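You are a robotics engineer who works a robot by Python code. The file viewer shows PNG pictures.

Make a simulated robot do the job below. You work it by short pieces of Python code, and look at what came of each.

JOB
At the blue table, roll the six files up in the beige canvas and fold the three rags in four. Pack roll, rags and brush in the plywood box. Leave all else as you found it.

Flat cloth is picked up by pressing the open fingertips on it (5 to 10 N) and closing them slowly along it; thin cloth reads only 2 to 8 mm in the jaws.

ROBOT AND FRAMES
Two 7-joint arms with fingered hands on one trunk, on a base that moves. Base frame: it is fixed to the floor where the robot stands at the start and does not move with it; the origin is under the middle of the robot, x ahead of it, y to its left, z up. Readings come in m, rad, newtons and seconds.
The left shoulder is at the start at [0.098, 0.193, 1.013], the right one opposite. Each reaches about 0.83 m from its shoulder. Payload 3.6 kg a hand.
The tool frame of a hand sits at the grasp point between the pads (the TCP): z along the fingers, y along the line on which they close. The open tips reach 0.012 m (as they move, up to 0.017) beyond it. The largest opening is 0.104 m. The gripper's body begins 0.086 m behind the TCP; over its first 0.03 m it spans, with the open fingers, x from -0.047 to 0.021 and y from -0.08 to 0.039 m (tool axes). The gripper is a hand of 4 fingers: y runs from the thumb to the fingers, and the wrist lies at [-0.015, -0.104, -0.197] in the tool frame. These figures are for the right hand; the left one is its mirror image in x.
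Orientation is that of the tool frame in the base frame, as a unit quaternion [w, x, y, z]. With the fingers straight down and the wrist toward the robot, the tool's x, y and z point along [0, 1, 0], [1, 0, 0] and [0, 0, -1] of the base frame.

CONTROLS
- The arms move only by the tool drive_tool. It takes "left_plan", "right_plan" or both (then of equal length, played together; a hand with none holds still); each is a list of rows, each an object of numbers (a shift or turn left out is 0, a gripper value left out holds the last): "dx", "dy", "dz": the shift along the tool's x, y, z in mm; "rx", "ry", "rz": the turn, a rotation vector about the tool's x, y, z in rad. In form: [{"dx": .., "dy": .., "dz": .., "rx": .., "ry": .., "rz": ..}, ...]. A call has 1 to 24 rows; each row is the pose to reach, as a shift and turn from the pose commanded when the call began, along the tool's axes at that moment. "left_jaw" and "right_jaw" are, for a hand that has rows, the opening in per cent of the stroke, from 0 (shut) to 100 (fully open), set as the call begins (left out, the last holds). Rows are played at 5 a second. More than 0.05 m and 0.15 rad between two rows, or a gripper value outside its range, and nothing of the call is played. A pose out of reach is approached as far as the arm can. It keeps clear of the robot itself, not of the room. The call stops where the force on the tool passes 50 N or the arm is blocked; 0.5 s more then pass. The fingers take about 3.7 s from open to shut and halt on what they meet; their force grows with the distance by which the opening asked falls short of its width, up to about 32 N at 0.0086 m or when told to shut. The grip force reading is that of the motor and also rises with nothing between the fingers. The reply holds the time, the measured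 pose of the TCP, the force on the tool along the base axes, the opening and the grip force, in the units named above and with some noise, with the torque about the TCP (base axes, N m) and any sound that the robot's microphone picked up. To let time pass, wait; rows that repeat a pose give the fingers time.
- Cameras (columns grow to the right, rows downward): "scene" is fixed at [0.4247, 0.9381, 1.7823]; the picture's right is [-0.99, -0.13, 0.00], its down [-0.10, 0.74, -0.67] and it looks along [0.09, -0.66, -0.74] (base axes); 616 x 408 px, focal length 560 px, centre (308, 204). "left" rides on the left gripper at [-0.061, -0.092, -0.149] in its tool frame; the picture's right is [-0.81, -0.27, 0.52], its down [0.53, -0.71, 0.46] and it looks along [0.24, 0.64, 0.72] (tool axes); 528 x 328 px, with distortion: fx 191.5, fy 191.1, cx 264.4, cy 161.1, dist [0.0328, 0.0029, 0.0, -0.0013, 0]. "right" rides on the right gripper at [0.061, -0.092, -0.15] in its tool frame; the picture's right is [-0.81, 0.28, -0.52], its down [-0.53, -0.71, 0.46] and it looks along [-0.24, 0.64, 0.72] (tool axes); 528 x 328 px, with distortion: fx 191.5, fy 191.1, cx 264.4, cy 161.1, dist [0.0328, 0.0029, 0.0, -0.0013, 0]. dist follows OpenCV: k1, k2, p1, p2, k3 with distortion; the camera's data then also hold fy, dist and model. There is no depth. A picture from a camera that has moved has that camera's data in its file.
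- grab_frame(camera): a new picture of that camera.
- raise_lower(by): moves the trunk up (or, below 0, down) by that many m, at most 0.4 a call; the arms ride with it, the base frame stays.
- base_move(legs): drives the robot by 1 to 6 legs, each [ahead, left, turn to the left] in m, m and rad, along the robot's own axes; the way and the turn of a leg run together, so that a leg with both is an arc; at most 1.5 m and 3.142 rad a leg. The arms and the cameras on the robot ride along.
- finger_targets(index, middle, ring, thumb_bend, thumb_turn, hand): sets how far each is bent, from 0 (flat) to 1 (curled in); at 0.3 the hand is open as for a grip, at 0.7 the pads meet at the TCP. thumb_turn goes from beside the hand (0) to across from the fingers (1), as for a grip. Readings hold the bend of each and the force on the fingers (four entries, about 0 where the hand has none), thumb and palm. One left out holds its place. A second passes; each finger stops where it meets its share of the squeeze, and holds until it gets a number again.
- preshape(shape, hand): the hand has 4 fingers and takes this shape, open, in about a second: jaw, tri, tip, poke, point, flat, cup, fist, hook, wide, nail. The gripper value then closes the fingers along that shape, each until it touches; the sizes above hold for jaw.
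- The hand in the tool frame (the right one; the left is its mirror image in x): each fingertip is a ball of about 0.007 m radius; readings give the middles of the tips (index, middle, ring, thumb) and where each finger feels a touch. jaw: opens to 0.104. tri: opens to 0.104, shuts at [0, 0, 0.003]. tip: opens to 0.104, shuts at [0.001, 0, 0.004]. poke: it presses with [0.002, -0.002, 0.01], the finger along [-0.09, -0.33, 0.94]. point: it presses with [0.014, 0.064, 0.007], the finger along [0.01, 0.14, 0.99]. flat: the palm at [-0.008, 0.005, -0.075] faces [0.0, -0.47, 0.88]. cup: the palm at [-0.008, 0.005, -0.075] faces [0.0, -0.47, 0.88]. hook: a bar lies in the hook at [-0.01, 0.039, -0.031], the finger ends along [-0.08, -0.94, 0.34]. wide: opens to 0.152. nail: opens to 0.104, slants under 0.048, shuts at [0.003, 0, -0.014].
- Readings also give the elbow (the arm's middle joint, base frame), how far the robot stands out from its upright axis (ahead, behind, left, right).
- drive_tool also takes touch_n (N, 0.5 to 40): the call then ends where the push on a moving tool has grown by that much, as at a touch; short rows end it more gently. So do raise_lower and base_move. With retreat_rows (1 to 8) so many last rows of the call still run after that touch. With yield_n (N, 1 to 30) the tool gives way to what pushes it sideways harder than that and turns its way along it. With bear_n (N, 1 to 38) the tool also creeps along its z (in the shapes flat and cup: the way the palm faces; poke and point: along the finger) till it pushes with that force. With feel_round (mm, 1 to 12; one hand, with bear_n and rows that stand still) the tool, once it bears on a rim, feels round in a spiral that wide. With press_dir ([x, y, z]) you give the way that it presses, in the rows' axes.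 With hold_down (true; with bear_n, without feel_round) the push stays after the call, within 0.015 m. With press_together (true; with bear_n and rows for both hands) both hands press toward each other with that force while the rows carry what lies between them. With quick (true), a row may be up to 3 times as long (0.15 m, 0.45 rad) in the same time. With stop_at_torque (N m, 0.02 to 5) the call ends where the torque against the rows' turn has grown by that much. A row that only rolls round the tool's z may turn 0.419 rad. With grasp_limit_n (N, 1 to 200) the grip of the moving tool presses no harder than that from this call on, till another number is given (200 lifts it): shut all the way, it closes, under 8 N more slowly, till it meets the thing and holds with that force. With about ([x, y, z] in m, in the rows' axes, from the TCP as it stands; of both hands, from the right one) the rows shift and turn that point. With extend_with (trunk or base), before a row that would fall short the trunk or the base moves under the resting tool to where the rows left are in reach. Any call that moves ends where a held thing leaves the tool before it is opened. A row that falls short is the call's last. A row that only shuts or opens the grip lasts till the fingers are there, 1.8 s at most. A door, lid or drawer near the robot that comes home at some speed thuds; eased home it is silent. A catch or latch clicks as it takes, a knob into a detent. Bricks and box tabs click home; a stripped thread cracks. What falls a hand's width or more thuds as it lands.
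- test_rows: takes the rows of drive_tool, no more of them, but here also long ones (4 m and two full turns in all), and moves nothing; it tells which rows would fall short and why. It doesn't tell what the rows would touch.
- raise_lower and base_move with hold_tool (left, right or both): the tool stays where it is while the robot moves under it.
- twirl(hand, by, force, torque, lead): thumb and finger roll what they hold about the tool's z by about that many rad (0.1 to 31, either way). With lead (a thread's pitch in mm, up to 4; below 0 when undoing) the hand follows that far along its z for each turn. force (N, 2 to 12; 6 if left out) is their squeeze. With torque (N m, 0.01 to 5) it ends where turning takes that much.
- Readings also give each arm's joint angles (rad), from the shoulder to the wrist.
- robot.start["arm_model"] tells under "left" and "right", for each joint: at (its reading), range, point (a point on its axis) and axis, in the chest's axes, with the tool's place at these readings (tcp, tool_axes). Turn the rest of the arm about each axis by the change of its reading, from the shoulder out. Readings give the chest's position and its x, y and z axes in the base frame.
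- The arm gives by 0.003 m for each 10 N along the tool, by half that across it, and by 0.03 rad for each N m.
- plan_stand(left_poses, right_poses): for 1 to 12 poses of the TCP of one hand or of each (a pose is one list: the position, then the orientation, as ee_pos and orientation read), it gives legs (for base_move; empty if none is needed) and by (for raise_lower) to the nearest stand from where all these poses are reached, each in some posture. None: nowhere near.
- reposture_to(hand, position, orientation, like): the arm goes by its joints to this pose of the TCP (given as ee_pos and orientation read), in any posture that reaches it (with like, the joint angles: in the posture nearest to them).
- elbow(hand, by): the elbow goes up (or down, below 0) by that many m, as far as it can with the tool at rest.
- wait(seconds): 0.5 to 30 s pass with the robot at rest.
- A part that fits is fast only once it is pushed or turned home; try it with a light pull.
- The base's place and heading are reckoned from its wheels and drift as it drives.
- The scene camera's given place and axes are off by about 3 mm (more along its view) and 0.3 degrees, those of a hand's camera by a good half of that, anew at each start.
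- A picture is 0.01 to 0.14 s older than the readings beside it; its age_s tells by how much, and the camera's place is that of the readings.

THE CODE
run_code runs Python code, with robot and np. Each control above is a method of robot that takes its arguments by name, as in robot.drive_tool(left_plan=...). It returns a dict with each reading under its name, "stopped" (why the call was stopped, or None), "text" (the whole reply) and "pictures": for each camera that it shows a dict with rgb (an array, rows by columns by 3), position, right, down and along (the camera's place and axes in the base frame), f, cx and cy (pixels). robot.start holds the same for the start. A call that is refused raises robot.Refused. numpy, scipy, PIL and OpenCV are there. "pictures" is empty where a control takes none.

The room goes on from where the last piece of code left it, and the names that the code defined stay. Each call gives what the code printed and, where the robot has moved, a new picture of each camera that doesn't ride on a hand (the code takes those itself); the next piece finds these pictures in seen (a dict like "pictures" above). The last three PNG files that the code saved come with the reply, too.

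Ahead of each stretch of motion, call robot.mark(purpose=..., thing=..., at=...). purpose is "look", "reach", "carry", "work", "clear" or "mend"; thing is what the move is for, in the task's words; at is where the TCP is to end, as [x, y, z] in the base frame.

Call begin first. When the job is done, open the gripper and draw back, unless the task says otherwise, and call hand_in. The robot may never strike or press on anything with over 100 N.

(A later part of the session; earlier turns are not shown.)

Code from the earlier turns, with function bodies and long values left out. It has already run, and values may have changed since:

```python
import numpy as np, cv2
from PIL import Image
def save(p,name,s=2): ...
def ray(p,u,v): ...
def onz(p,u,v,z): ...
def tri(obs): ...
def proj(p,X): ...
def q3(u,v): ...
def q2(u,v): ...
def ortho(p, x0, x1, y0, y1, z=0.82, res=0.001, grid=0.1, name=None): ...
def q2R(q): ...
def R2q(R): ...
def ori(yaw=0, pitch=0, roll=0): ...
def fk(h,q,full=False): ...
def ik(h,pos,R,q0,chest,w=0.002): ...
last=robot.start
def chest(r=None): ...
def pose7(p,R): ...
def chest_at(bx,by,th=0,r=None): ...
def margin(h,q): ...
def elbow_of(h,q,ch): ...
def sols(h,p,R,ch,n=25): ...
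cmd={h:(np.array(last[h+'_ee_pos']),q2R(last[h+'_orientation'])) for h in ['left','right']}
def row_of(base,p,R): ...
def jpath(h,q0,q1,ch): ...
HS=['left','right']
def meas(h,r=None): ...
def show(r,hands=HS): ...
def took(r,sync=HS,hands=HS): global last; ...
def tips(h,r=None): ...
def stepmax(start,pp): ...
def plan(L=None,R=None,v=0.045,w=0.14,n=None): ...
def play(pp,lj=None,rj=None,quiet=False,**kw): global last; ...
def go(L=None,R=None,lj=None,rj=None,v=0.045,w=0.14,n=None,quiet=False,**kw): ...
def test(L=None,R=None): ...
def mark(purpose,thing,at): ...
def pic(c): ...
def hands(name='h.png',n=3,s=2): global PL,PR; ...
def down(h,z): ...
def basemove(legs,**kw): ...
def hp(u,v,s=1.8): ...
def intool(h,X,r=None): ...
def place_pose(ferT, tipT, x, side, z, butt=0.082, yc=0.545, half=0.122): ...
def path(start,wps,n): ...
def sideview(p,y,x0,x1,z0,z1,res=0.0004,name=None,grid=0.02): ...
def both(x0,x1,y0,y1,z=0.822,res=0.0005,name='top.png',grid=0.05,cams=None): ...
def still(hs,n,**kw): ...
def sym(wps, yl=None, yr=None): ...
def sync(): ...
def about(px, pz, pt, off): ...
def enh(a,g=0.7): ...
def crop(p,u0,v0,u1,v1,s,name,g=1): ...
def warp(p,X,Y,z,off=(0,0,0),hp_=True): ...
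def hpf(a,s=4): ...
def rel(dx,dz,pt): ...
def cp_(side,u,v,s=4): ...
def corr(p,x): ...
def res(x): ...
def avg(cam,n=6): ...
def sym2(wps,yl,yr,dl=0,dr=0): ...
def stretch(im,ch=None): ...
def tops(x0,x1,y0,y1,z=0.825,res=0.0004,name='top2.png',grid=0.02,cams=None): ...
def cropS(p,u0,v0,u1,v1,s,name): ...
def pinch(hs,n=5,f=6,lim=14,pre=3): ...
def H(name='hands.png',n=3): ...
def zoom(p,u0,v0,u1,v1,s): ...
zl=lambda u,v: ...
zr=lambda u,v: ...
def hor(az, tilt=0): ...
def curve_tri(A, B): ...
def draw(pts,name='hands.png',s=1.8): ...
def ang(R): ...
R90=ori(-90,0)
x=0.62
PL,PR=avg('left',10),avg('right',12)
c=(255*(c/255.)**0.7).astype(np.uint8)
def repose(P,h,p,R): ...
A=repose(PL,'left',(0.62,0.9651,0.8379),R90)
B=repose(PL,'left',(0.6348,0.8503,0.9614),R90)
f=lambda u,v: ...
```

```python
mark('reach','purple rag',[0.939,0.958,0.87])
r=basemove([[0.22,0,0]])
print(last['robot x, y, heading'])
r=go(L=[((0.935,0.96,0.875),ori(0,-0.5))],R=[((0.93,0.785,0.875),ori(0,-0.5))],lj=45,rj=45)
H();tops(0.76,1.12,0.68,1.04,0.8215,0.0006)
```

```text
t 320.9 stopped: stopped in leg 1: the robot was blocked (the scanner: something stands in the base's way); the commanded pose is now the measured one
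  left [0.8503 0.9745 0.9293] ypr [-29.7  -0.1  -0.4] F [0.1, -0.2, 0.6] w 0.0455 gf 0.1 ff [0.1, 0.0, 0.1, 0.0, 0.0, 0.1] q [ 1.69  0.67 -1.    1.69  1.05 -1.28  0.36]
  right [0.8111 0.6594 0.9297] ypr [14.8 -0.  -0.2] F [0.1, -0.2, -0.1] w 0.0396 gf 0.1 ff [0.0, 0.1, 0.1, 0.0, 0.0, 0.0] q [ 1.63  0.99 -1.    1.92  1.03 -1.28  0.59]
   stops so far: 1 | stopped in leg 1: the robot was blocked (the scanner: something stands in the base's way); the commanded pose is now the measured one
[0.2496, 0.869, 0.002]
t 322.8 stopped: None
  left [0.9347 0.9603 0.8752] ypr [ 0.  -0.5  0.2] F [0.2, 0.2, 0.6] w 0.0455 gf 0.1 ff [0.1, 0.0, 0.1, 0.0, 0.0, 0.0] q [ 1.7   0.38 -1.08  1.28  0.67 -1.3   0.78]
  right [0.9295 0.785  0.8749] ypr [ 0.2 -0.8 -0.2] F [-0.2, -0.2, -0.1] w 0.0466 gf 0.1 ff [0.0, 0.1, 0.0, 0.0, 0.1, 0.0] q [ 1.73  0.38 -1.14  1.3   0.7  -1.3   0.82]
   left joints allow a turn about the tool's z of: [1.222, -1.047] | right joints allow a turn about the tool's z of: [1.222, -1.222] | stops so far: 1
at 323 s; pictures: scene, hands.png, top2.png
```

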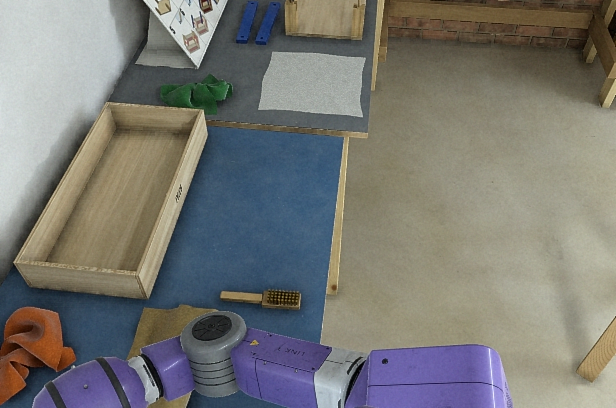

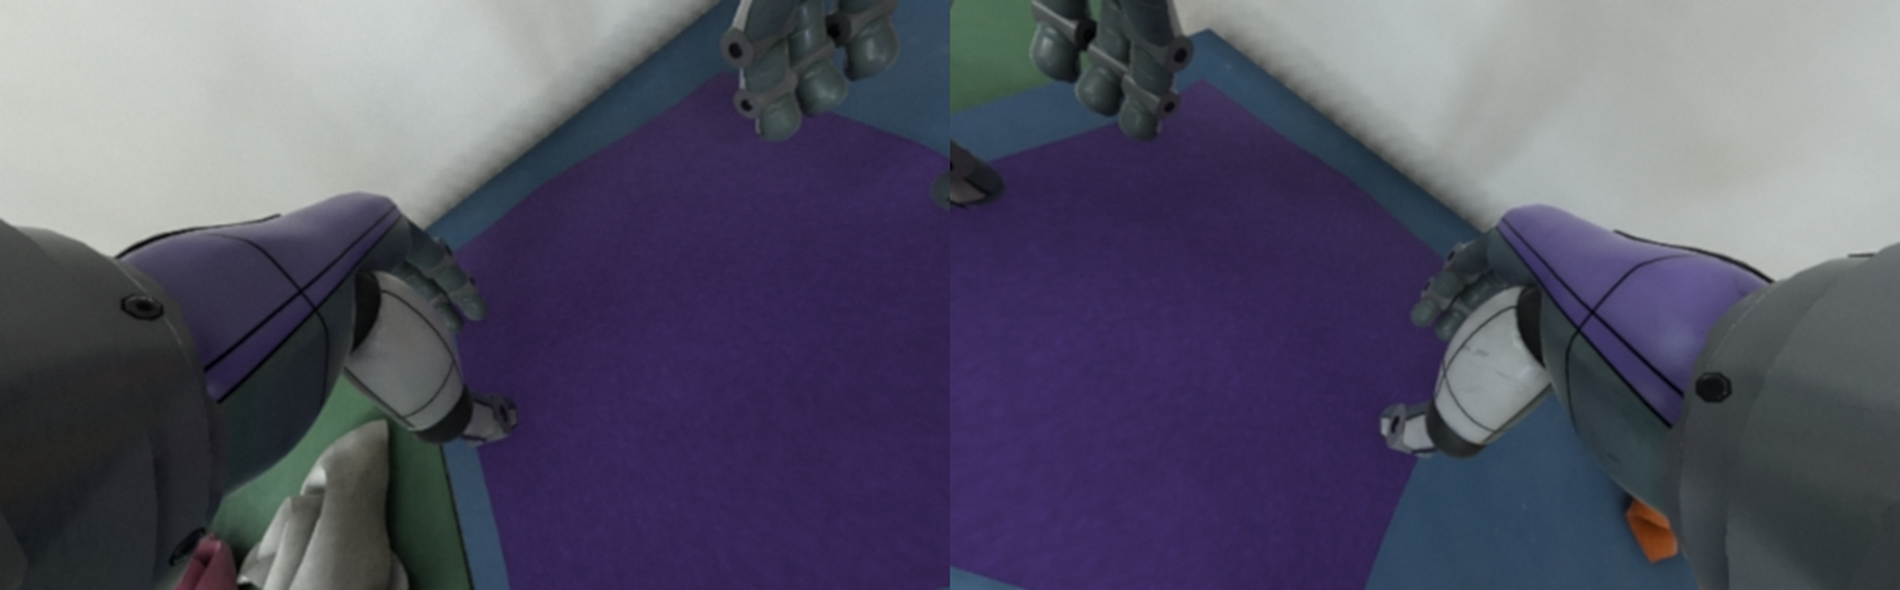

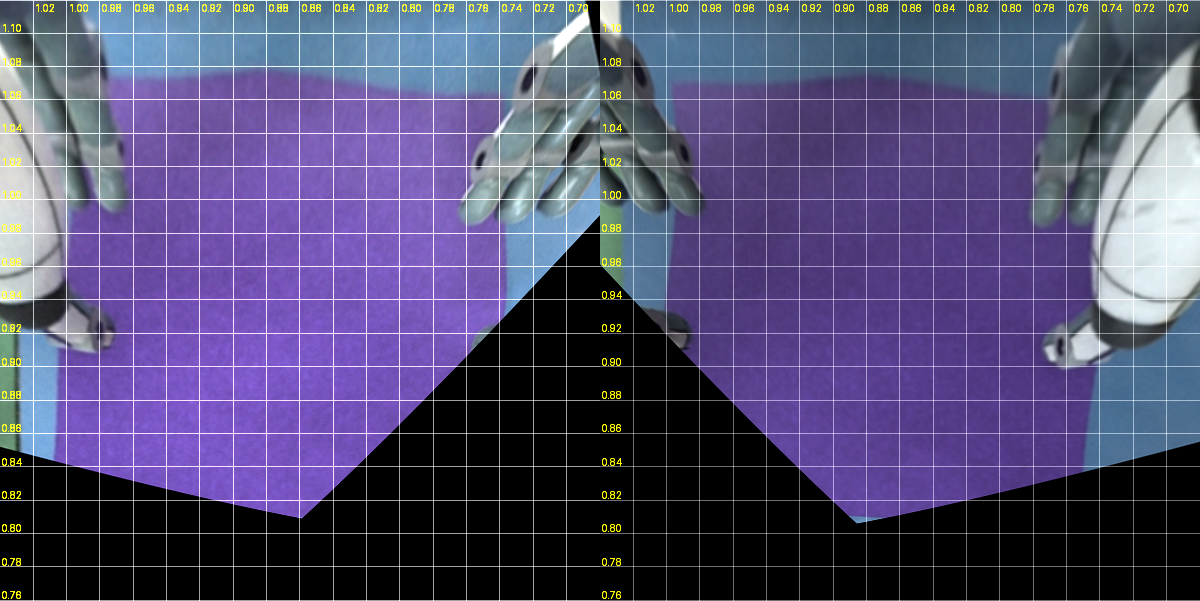

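```python
mark('reach','purple rag',[0.941,0.958,0.833])
r=go(L=[((0.9415,0.958,0.8345),ori(0,-0.5))],R=[((0.933,0.783,0.8345),ori(0,-0.5))],v=0.018,quiet=True)
r=still(HS,3,bear_n=7)
print(last['left_wrist_torque'],last['right_wrist_torque'])
mark('work','purple rag',[0.941,0.958,0.833])
for k in range(3):
    r=still(HS,8,bear_n=7,grasp_limit_n=28,lj=0,rj=0)
    if not r['stopped']: break
print(last['left_fingertips'],last['right_fingertips'])
H()
```

```text
t 325.3 stopped: None
  left [0.9413 0.9582 0.8324] ypr [-0.2 -0.1  0.1] F [0.7, 0.3, 4.0] w 0.0459 gf 0.0 ff [0.1, 0.0, 0.0, 0.0, 0.0, 0.0] q [ 1.64  0.34 -1.09  1.19  0.62 -1.2   0.77]
  right [0.9333 0.784  0.8318] ypr [ 0.3 -0.   0. ] F [-1.0, 0.3, 8.2] w 0.0462 gf 0.1 ff [0.9, 0.0, 0.0, 0.1, 0.1, 0.0] q [ 1.66  0.37 -1.15  1.24  0.64 -1.19  0.82]
   left joints allow a turn about the tool's z of: [1.047, -1.047] | right joints allow a turn about the tool's z of: [1.047, -1.222] | stops so far: 1
[0.03, 0.01, 0.04] [0.01, -0.26, 0.01]
t 329.3 stopped: None
  left [0.9414 0.9564 0.8346] ypr [-0.2 -0.2  0.1] F [-0.6, -1.1, 6.5] w 0.0 gf 28.1 ff [0.0, 0.0, 0.1, 0.1, 0.0, 0.0] q [ 1.65  0.34 -1.09  1.19  0.62 -1.2   0.77]
  right [0.9325 0.7838 0.832 ] ypr [ 0.3 -0.4 -0.1] F [-0.3, 0.1, 6.9] w 0.0 gf 28.0 ff [0.0, 0.0, 0.0, 0.1, 0.0, 0.1] q [ 1.66  0.36 -1.15  1.23  0.65 -1.2   0.82]
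   left joints allow a turn about the tool's z of: [1.047, -1.047] | right joints allow a turn about the tool's z of: [0.873, -1.222] | stops so far: 1
[[-0.0071, 0.0023, 0.0042], [0.0072, 0.003, 0.004], [0.0284, -0.0015, 0.0011], [-0.0012, -0.009, 0.0039]] [[0.0074, 0.0043, 0.0041], [-0.0111, -0.0005, 0.0044], [-0.0265, -0.0019, 0.0014], [0.0, -0.0082, 0.0033]]
at 330 s; pictures: scene, hands.png
```

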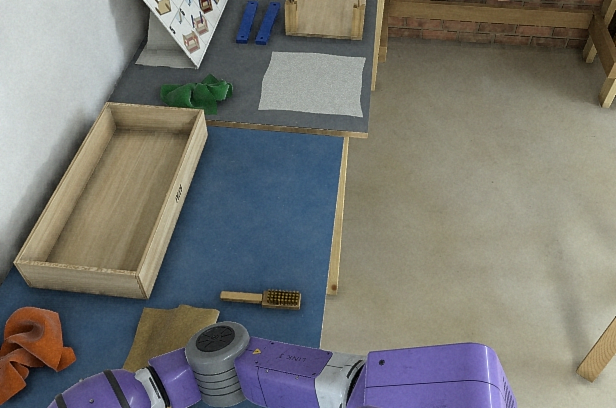

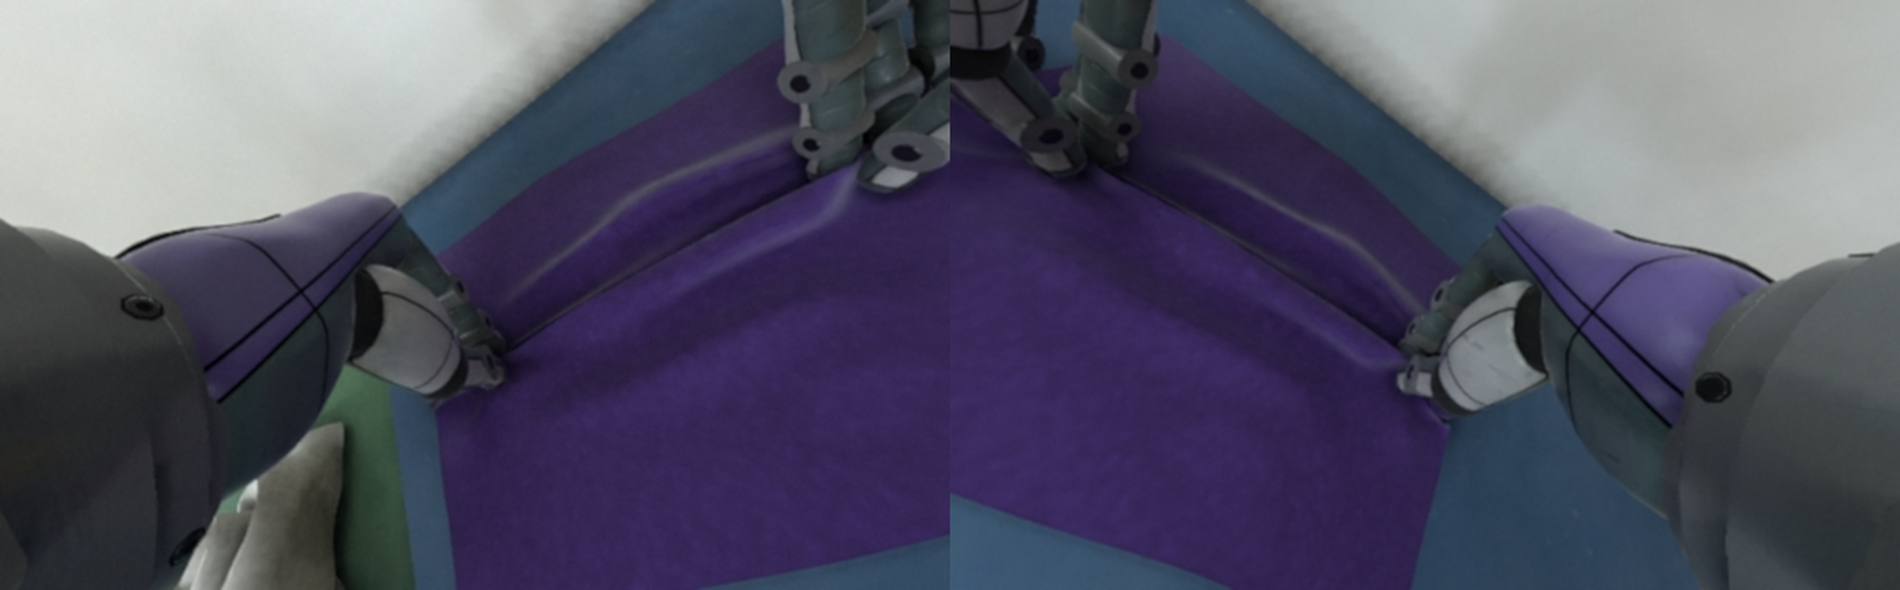

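```python
mark('work','purple rag',[0.965,0.957,0.968])
r=go(L=[((0.9414,0.957,0.87),ori(0,0)),((0.965,0.957,0.968),ori(0,0))],R=[((0.935,0.783,0.87),ori(0,0)),((0.965,0.783,0.968),ori(0,0))],v=0.022)
sync();H()
```

```text
t 332.5 stopped: None
  left [0.9656 0.9585 0.9638] ypr [-0.1 -0.5  0.2] F [0.0, -2.2, 0.4] w 0.0 gf 28.2 ff [0.0, 0.0, 0.0, 0.0, 0.0, 0.0] q [ 1.89  0.29 -1.02  1.09  0.75 -1.38  0.65]
  right [0.9659 0.7825 0.9628] ypr [-0.2  0.1  0.2] F [0.1, 2.4, -0.5] w 0.0 gf 28.1 ff [0.0, 0.1, 0.1, 0.0, 0.0, 0.0] q [ 1.91  0.3  -1.08  1.09  0.78 -1.35  0.68]
   left joints allow a turn about the tool's z of: [1.047, -0.873] | right joints allow a turn about the tool's z of: [0.873, -1.047] | stops so far: 1
at 333 s; pictures: scene, hands.png
```

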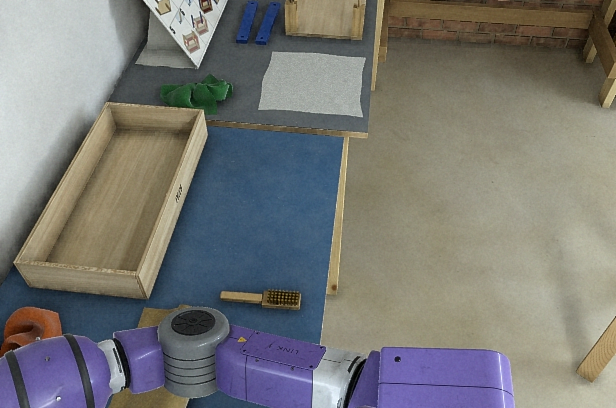

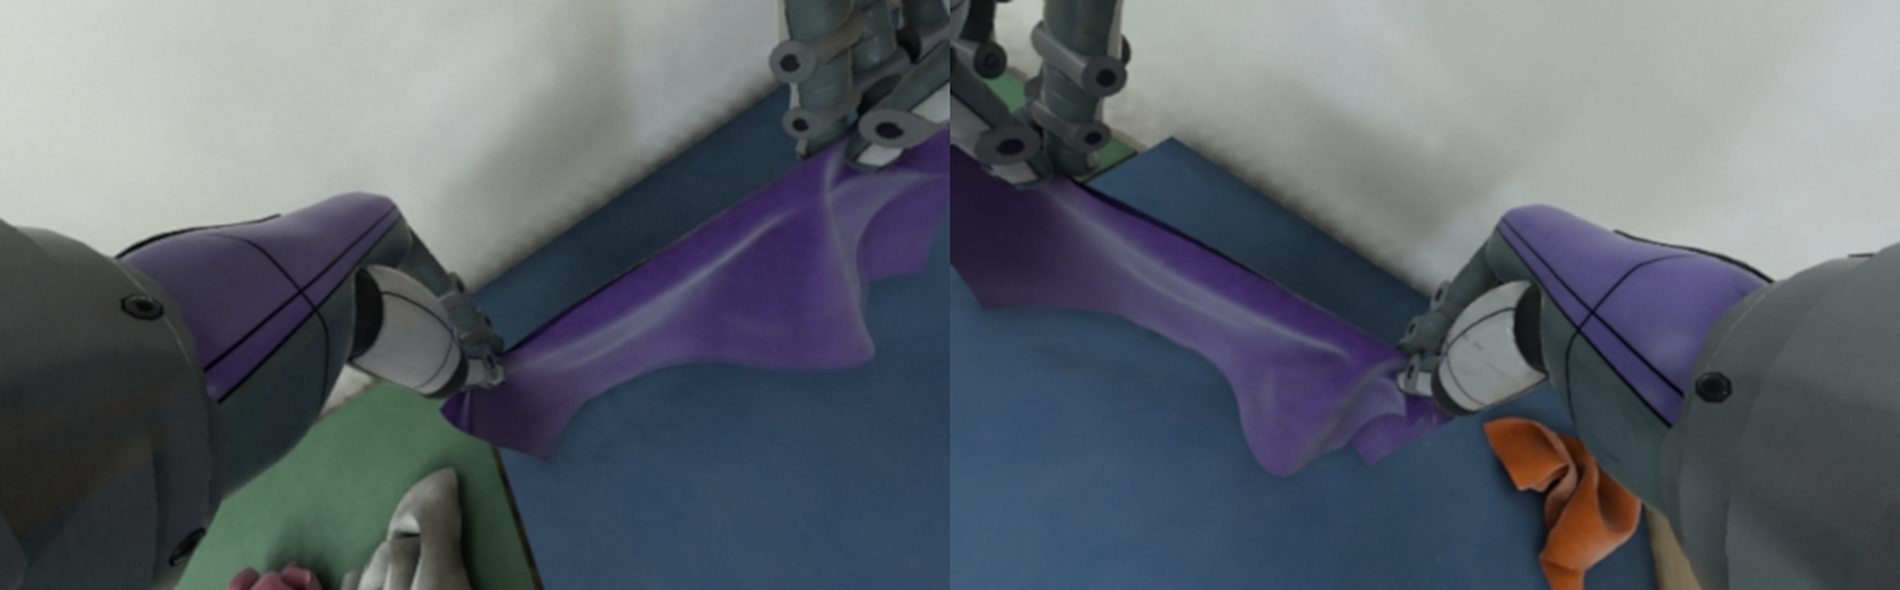

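```python
mark('work','purple rag',[0.785,0.957,0.837])
r=go(**sym2([(0.945,0.945,0),(0.895,0.918,0),(0.845,0.882,0),(0.80,0.845,0),(0.785,0.8365,0)],0.9575,0.7835),v=0.02)
H();tops(0.72,0.98,0.70,1.04,0.823,0.0005)
```

```text
t 337.6 stopped: None
  left [0.7862 0.9559 0.8362] ypr [ 0.2  0.3 -0.2] F [0.4, -1.5, 2.9] w 0.0 gf 28.7 ff [0.1, 0.0, 0.0, 0.0, 0.0, 0.1] q [ 1.44  0.62 -1.1   1.98  0.5  -1.52  1.12]
  right [0.7841 0.7832 0.837 ] ypr [-0.2 -0.2 -0.4] F [0.2, 0.1, 0.1] w 0.0 gf 28.0 ff [0.0, 0.0, 0.0, 0.1, 0.0, 0.0] q [ 1.49  0.63 -1.17  1.97  0.53 -1.52  1.16]
   left joints allow a turn about the tool's z of: [3.665, -1.92] | right joints allow a turn about the tool's z of: [1.92, -3.665] | stops so far: 1
at 338 s; pictures: scene, hands.png, top2.png
```

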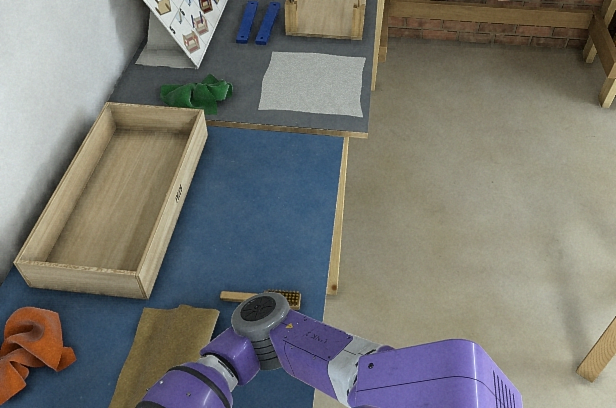

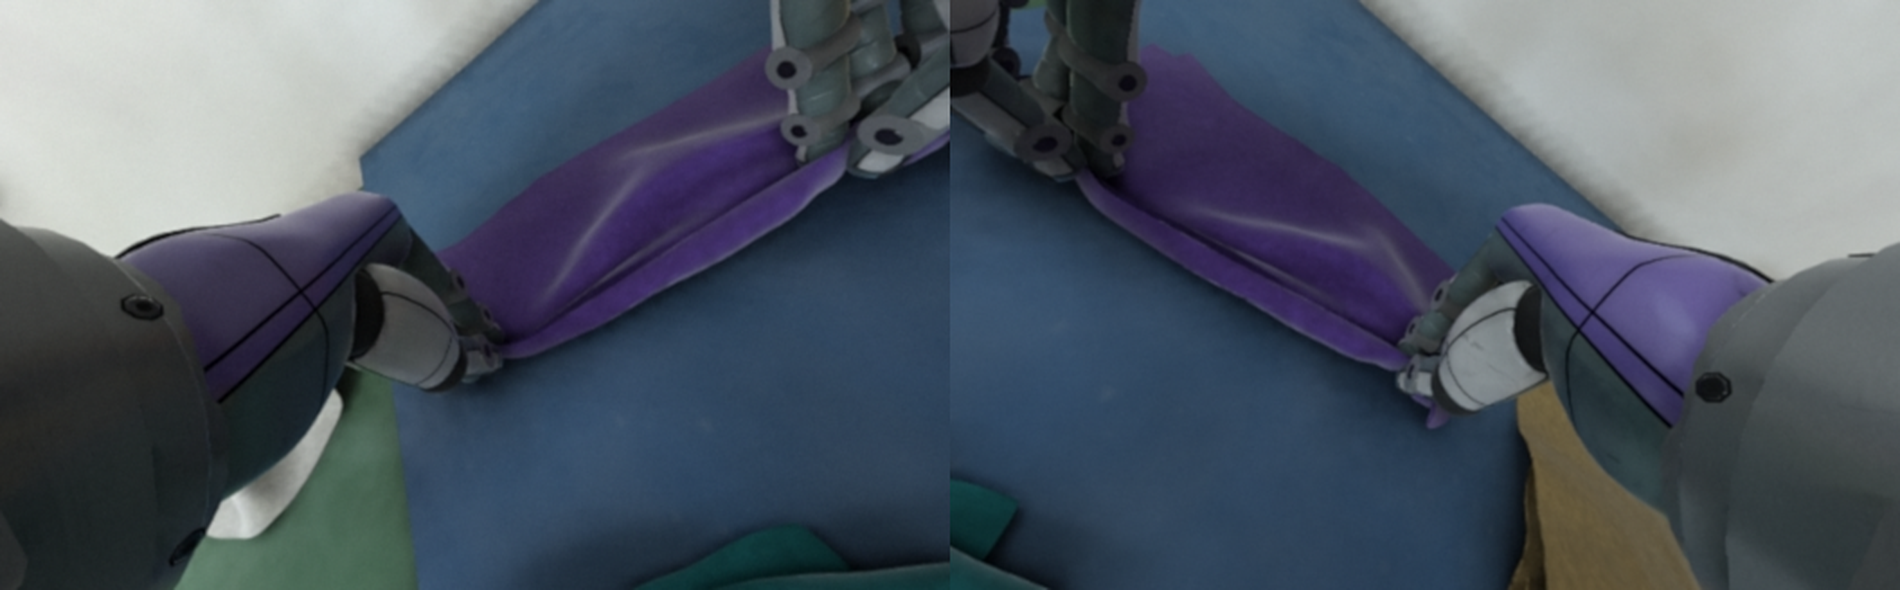

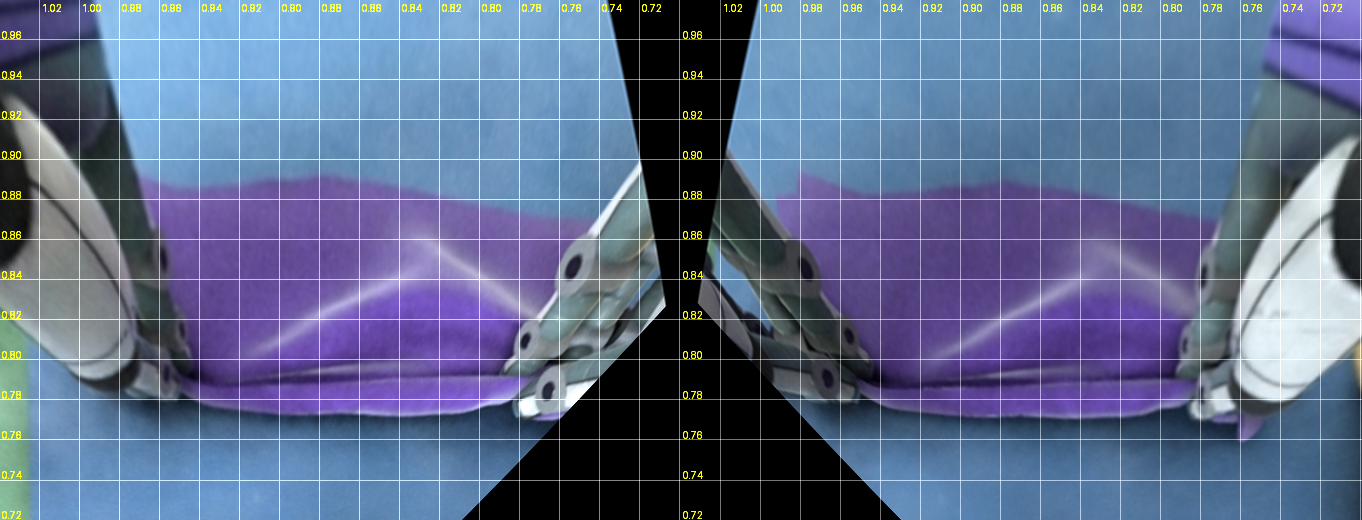

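```python
mark('clear','purple rag',[0.74,0.957,0.837])
r=go(**sym2([(0.765,0.8365,0)],0.9575,0.7835),n=5,lj=38,rj=38,quiet=True)
r=go(**sym2([(0.742,0.8365,0),(0.735,0.845,0),(0.735,0.87,0)],0.9575,0.7835),v=0.012)
mark('reach','purple rag',[0.82,0.873,0.837])
r=go(L=[((0.78,0.94,0.91),ori(-40,0))],R=[((0.78,0.68,0.93),ori(15,0))],lj=50)
H();tops(0.70,0.96,0.70,1.04,0.823,0.0005)
```

```text
t 341.5 stopped: None
  left [0.7354 0.9572 0.8684] ypr [ 0.2  0.3 -0.2] F [-0.3, 0.0, 0.3] w 0.0396 gf 0.1 ff [0.0, 0.1, 0.0, 0.0, 0.1, 0.0] q [ 1.44  0.67 -1.07  2.21  0.54 -1.69  1.2 ]
  right [0.7335 0.7838 0.871 ] ypr [-0.2 -0.2 -0.4] F [0.0, 0.0, -0.6] w 0.0392 gf 0.1 ff [0.0, 0.1, 0.0, 0.1, 0.0, 0.0] q [ 1.5   0.67 -1.14  2.2   0.57 -1.69  1.24]
   left joints allow a turn about the tool's z of: [4.189, -1.571] | right joints allow a turn about the tool's z of: [1.571, -4.189] | stops so far: 1
t 343.2 stopped: None
  left [0.7807 0.9394 0.9098] ypr [-39.8   0.1  -0. ] F [0.0, 0.1, 0.7] w 0.05 gf 0.1 ff [0.0, 0.0, 0.0, 0.1, 0.0, 0.1] q [ 1.6   0.72 -1.02  1.95  1.04 -1.28  0.38]
  right [0.779  0.68   0.9319] ypr [15.  -0.3  0. ] F [-0.1, 0.4, -0.3] w 0.0392 gf 0.1 ff [0.0, 0.1, 0.1, 0.1, 0.0, 0.1] q [ 1.59  0.99 -0.96  2.06  1.   -1.35  0.69]
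   left joints allow a turn about the tool's z of: [3.142, -2.618] | right joints allow a turn about the tool's z of: [2.443, -3.316] | stops so far: 1
at 343 s; pictures: scene, hands.png, top2.png
```

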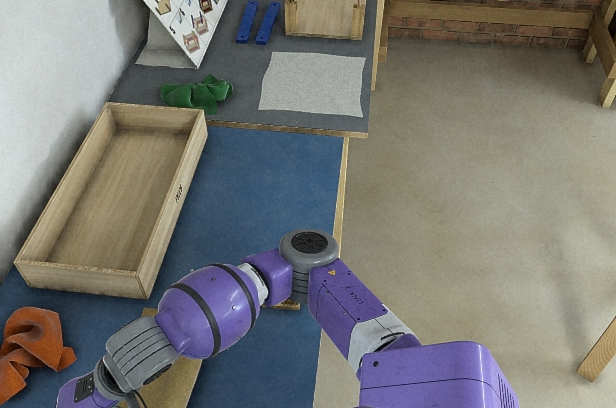

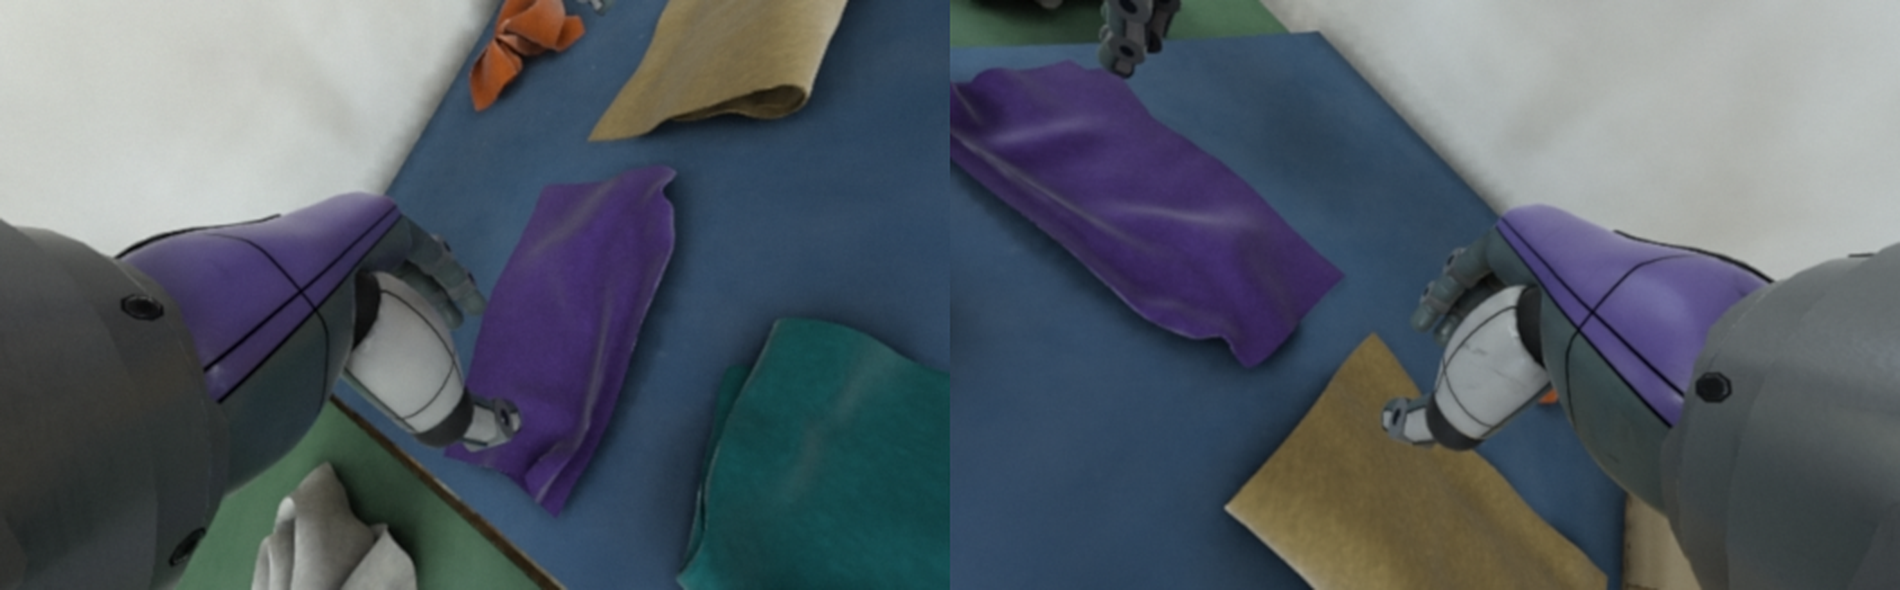

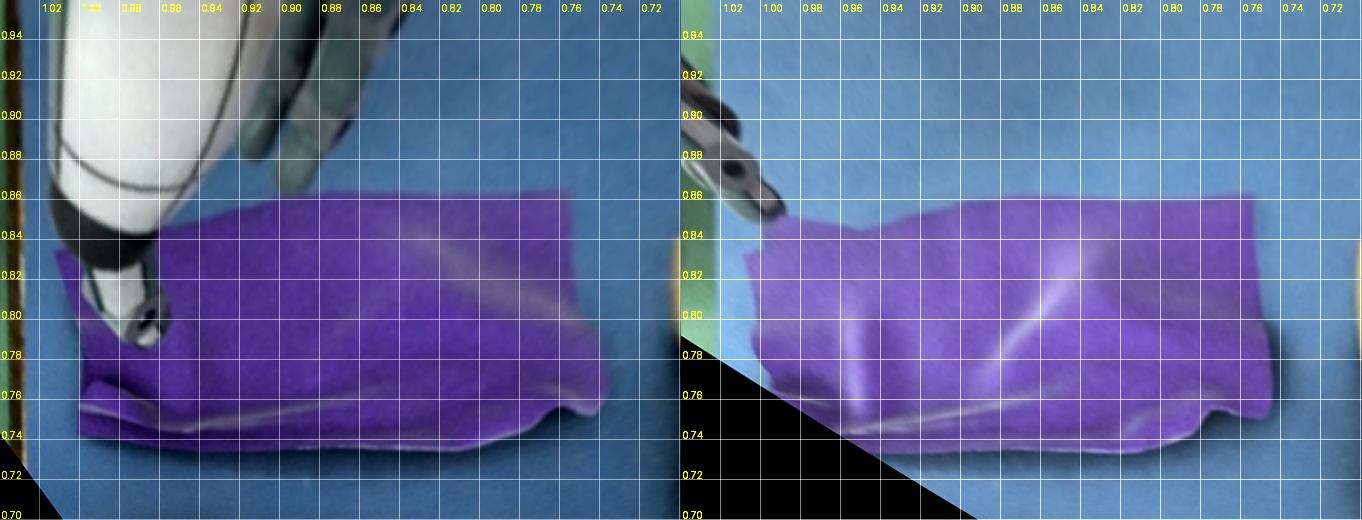

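```python
PL,PR=avg('left',12),avg('right',12)
g=lambda a,k=0.7:(255*(a/255.)**k).astype(np.uint8)
def zm(p,u0,v0,u1,v1,s,k=0.65):
    a=np.array(Image.fromarray(p['rgb'][v0:v1,u0:u1]).resize((int((u1-u0)*s),int((v1-v0)*s)),Image.LANCZOS)).astype(float)
    a=a/np.percentile(a.max(2),99)*255;return g(a.clip(0,255),k)
Image.fromarray(zm(PR,0,20,235,215,6)).save('zr.png');Image.fromarray(zm(PL,235,80,390,295,5.5)).save('zl.png')
for a,b in [((544,185),(1343,273)),((674,172),(1250,367))]: print(tri([hp(*a),hp(*b)]))
```

```text
(array([0.8632, 0.7574, 0.8242]), [0.001, 0.001])
(array([0.7524, 0.7466, 0.8264]), [0.0005, 0.0005])
at 343 s; pictures: zr.png, zl.png
```

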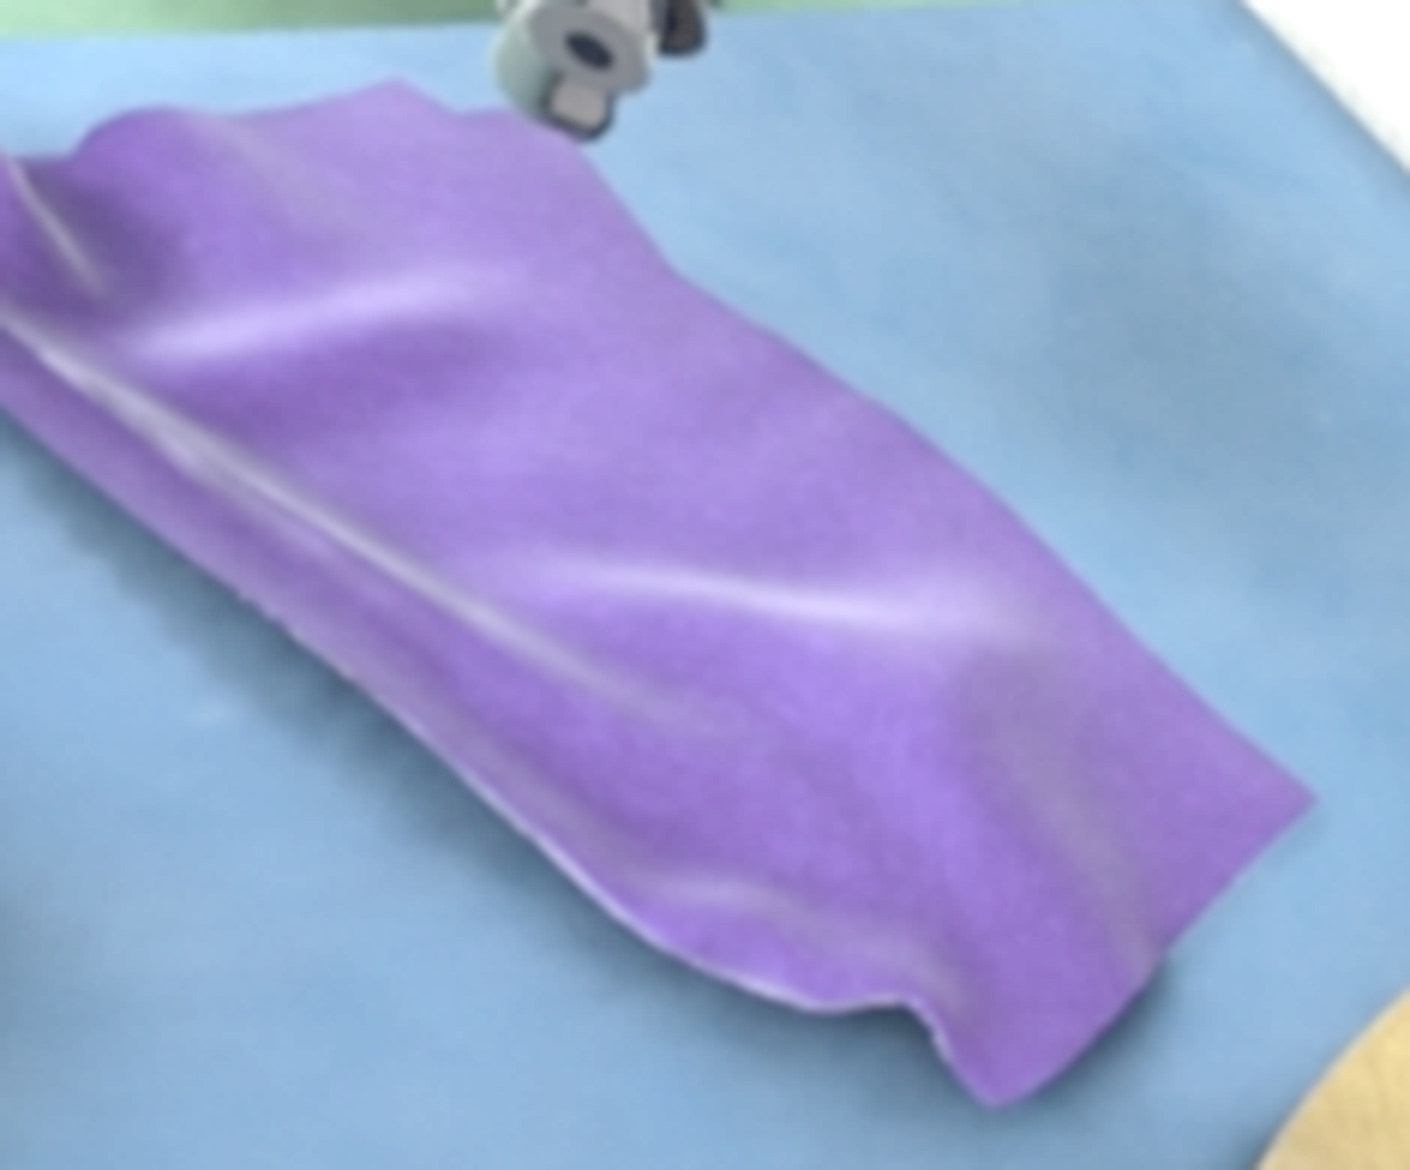

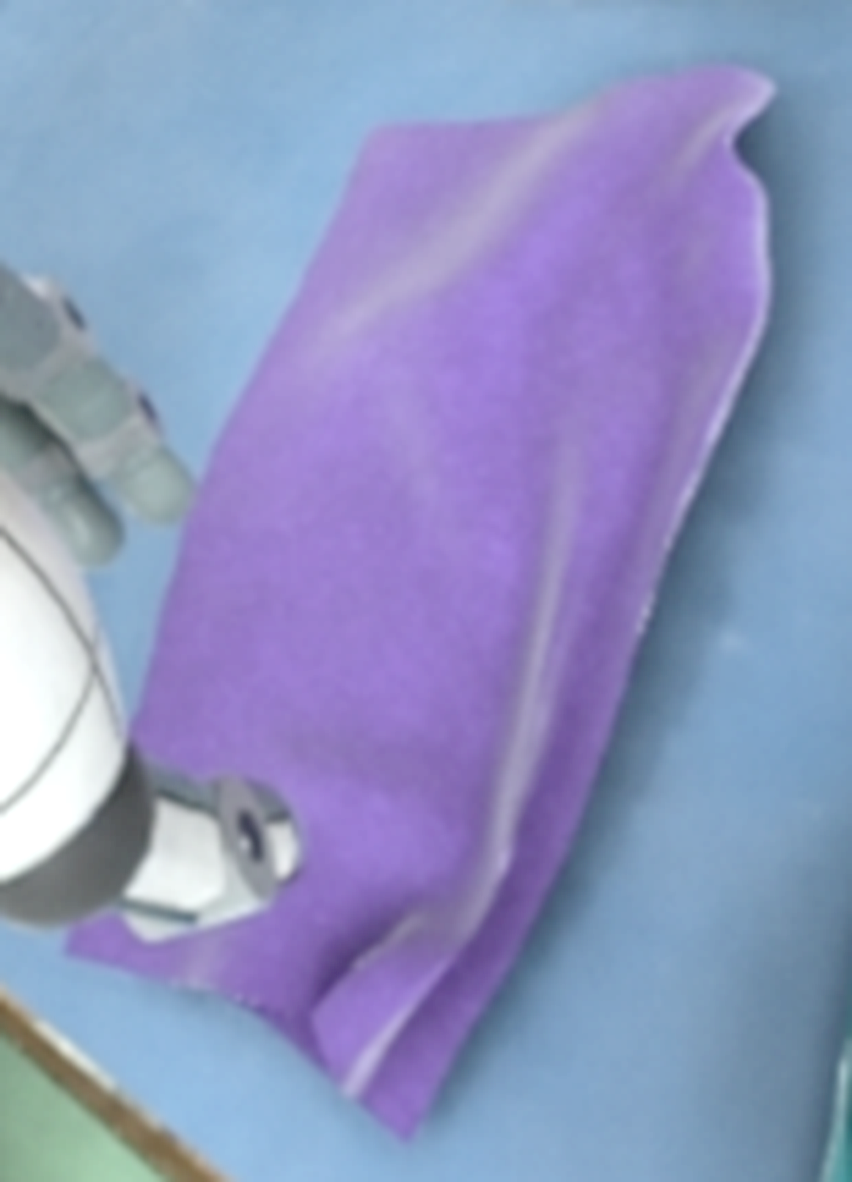

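```python
R88=ori(-88,0)
pc=np.array([0.795,0.879,0.836])
mark('reach','purple rag',pc)
r=go(L=[(pc+[0,0,0.03],R88),(pc,R88)],v=0.035,quiet=True)
r=still(['left'],3,bear_n=8)
print(last['left_wrist_torque'])
mark('work','purple rag',pc)
for k in range(3):
    r=still(['left'],9,bear_n=8,grasp_limit_n=28,lj=0)
    if not r['stopped']: break
print(last['left_fingertips'],last['left_wrist_torque'])
H()
```

```text
t 346.5 stopped: None
  left [0.7957 0.8774 0.8324] ypr [-87.7   0.4   0.5] F [-0.2, 0.2, 7.3] w 0.0514 gf 0.0 ff [0.1, 0.0, 0.0, 0.1, 0.0, 0.1] q [ 1.59  0.45 -1.08  1.4   1.51 -1.22 -0.78]
   left joints allow a turn about the tool's z of: [1.222, -3.84] | stops so far: 1
[-0.1, 0.07, -0.05]
t 350.9 stopped: None
  left [0.7964 0.8772 0.8334] ypr [-87.7   0.4   0.3] F [0.4, -0.5, 7.7] w 0.0 gf 28.2 ff [0.0, 0.0, 0.0, 0.0, 0.1, 0.1] q [ 1.59  0.44 -1.08  1.4   1.51 -1.23 -0.77]
   left joints allow a turn about the tool's z of: [1.222, -3.84] | stops so far: 1
[[-0.0062, 0.0032, 0.0036], [0.0104, 0.004, 0.0041], [0.0284, -0.0011, 0.0012], [0.0001, -0.0105, 0.0042]] [-0.01, 0.05, -0.02]
at 351 s; pictures: scene, hands.png
```

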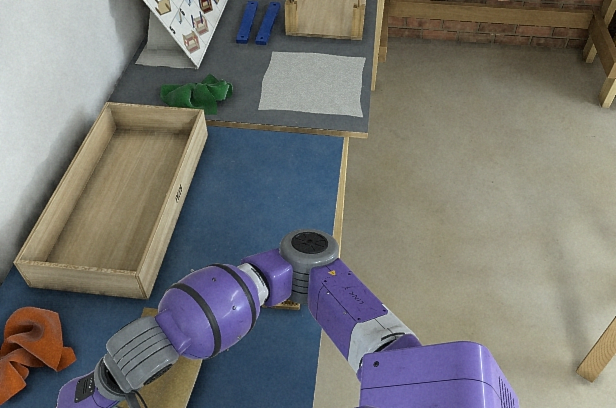

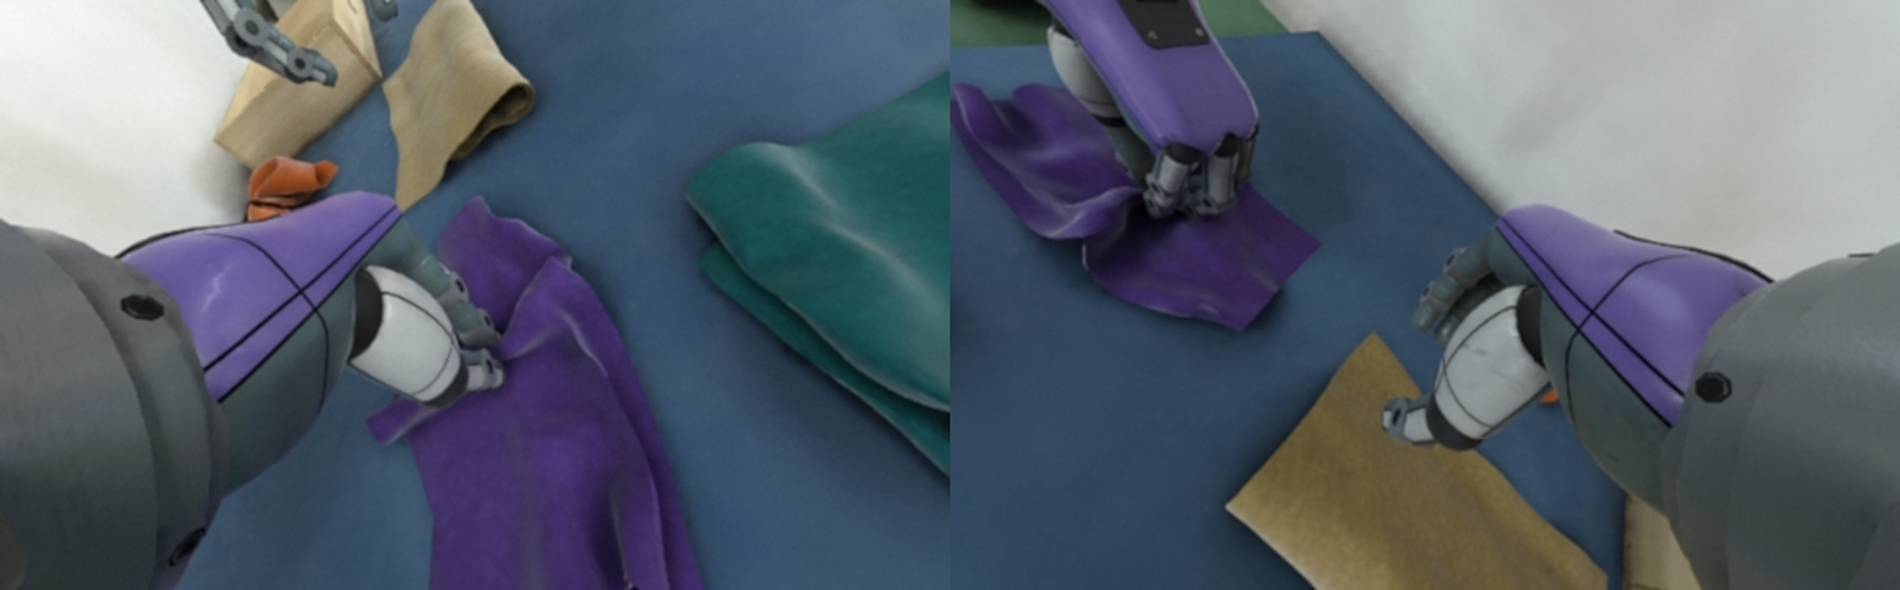

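```python
mark('work','purple rag',[0.83,0.83,0.965])
r=go(L=[((0.797,0.877,0.87),R88),((0.81,0.868,0.94),R88),((0.83,0.83,0.968),R88)],v=0.022)
cmd['left']=meas('left');H()
```

```text
t 353.3 stopped: None
  left [0.8292 0.8309 0.9633] ypr [-88.2  -0.3  -0.3] F [0.3, 0.1, 0.3] w 0.0 gf 28.2 ff [0.0, 0.0, 0.1, 0.1, 0.0, 0.1] q [ 1.88  0.25 -1.04  1.18  1.59 -1.42 -0.7 ]
   left joints allow a turn about the tool's z of: [0.698, -2.967] | stops so far: 1
at 354 s; pictures: scene, hands.png
```

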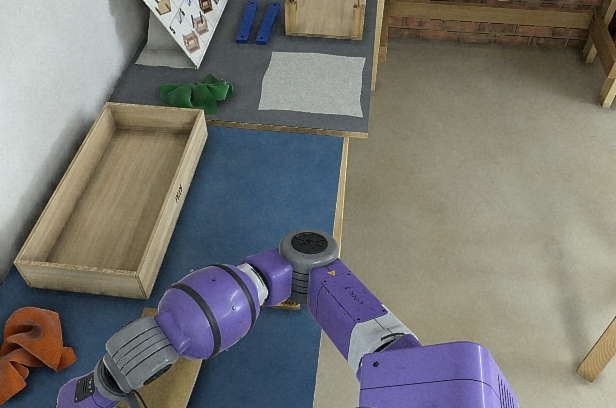

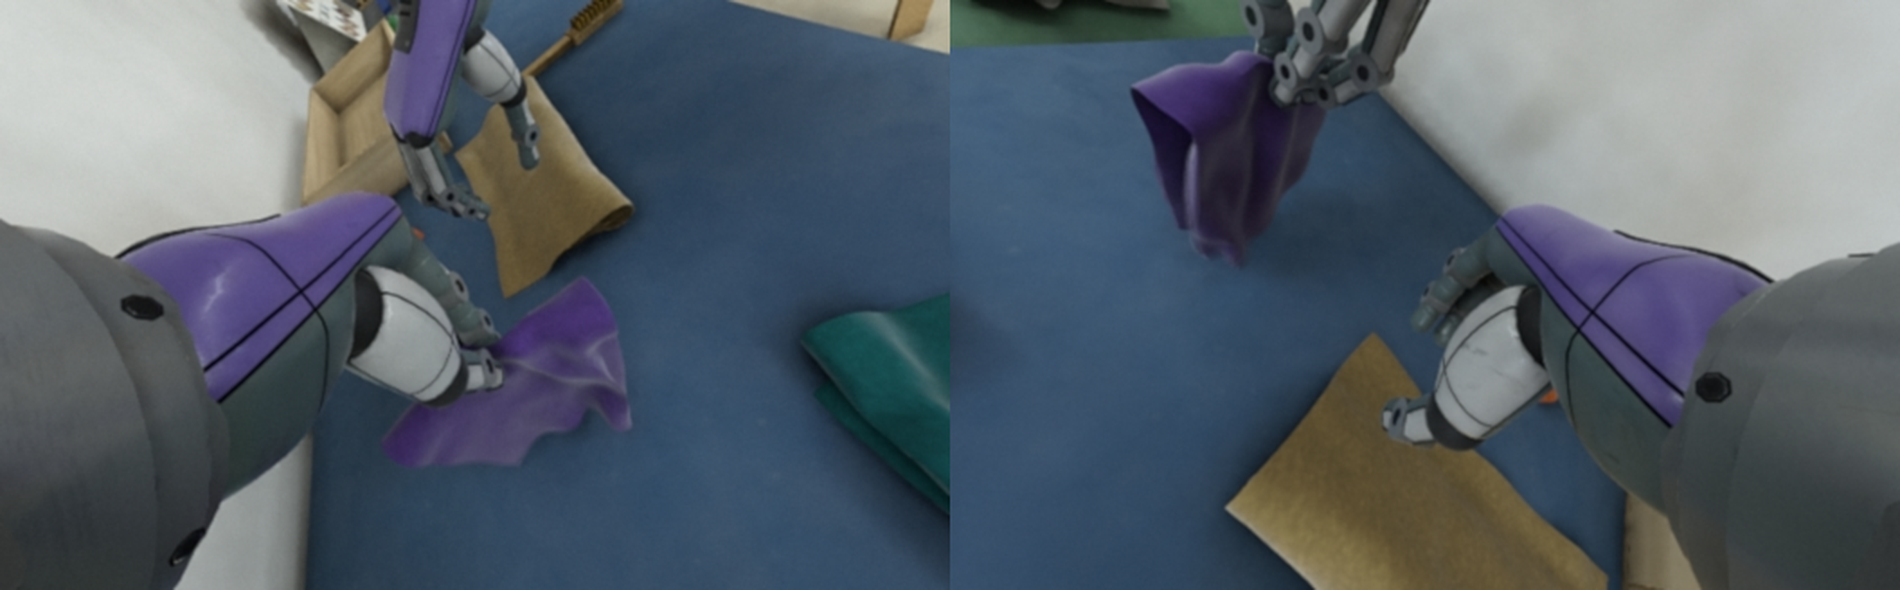

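```python
PL,PR=avg('left',12),avg('right',12)
a=zm(PR,85,15,225,160,6.5);b=zm(PL,200,140,365,285,6.5)
Image.fromarray(np.hstack([a,b])).save('zr.png')
for q in [(630,428),(575,430),(520,465),(390,460),(585,278)]: print(q,[onz(*hp(*q),z).round(3) for z in (0.84,0.87,0.95)])
for q in [(1180,228),(1200,255),(1240,265),(1290,190),(1132,90),(1192,135)]: print(q,[onz(*hp(*q),z).round(3) for z in (0.835,0.85,0.95)])
```

```text
(630, 428) [array([0.791, 0.866, 0.84 ]), array([0.789, 0.872, 0.87 ]), array([0.781, 0.889, 0.95 ])]
(575, 430) [array([0.827, 0.853, 0.84 ]), array([0.82 , 0.861, 0.87 ]), array([0.803, 0.881, 0.95 ])]
(520, 465) [array([0.877, 0.86 , 0.84 ]), array([0.865, 0.866, 0.87 ]), array([0.833, 0.885, 0.95 ])]
(390, 460) [array([1.002, 0.809, 0.84 ]), array([0.976, 0.822, 0.87 ]), array([0.907, 0.855, 0.95 ])]
(585, 278) [array([0.762, 0.742, 0.84 ]), array([0.763, 0.762, 0.87 ]), array([0.764, 0.815, 0.95 ])]
(1180, 228) [array([0.786, 0.85 , 0.835]), array([0.78 , 0.842, 0.85 ]), array([0.735, 0.787, 0.95 ])]
(1200, 255) [array([0.782, 0.827, 0.835]), array([0.775, 0.82 , 0.85 ]), array([0.733, 0.775, 0.95 ])]
(1240, 265) [array([0.796, 0.807, 0.835]), array([0.789, 0.801, 0.85 ]), array([0.74 , 0.764, 0.95 ])]
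(1290, 190) [array([0.879, 0.841, 0.835]), array([0.867, 0.834, 0.85 ]), array([0.785, 0.783, 0.95 ])]
(1132, 90) [array([0.842, 0.964, 0.835]), array([0.832, 0.949, 0.85 ]), array([0.765, 0.848, 0.95 ])]
(1192, 135) [array([0.85 , 0.916, 0.835]), array([0.84 , 0.904, 0.85 ]), array([0.769, 0.822, 0.95 ])]
at 355 s; pictures: zr.png
```

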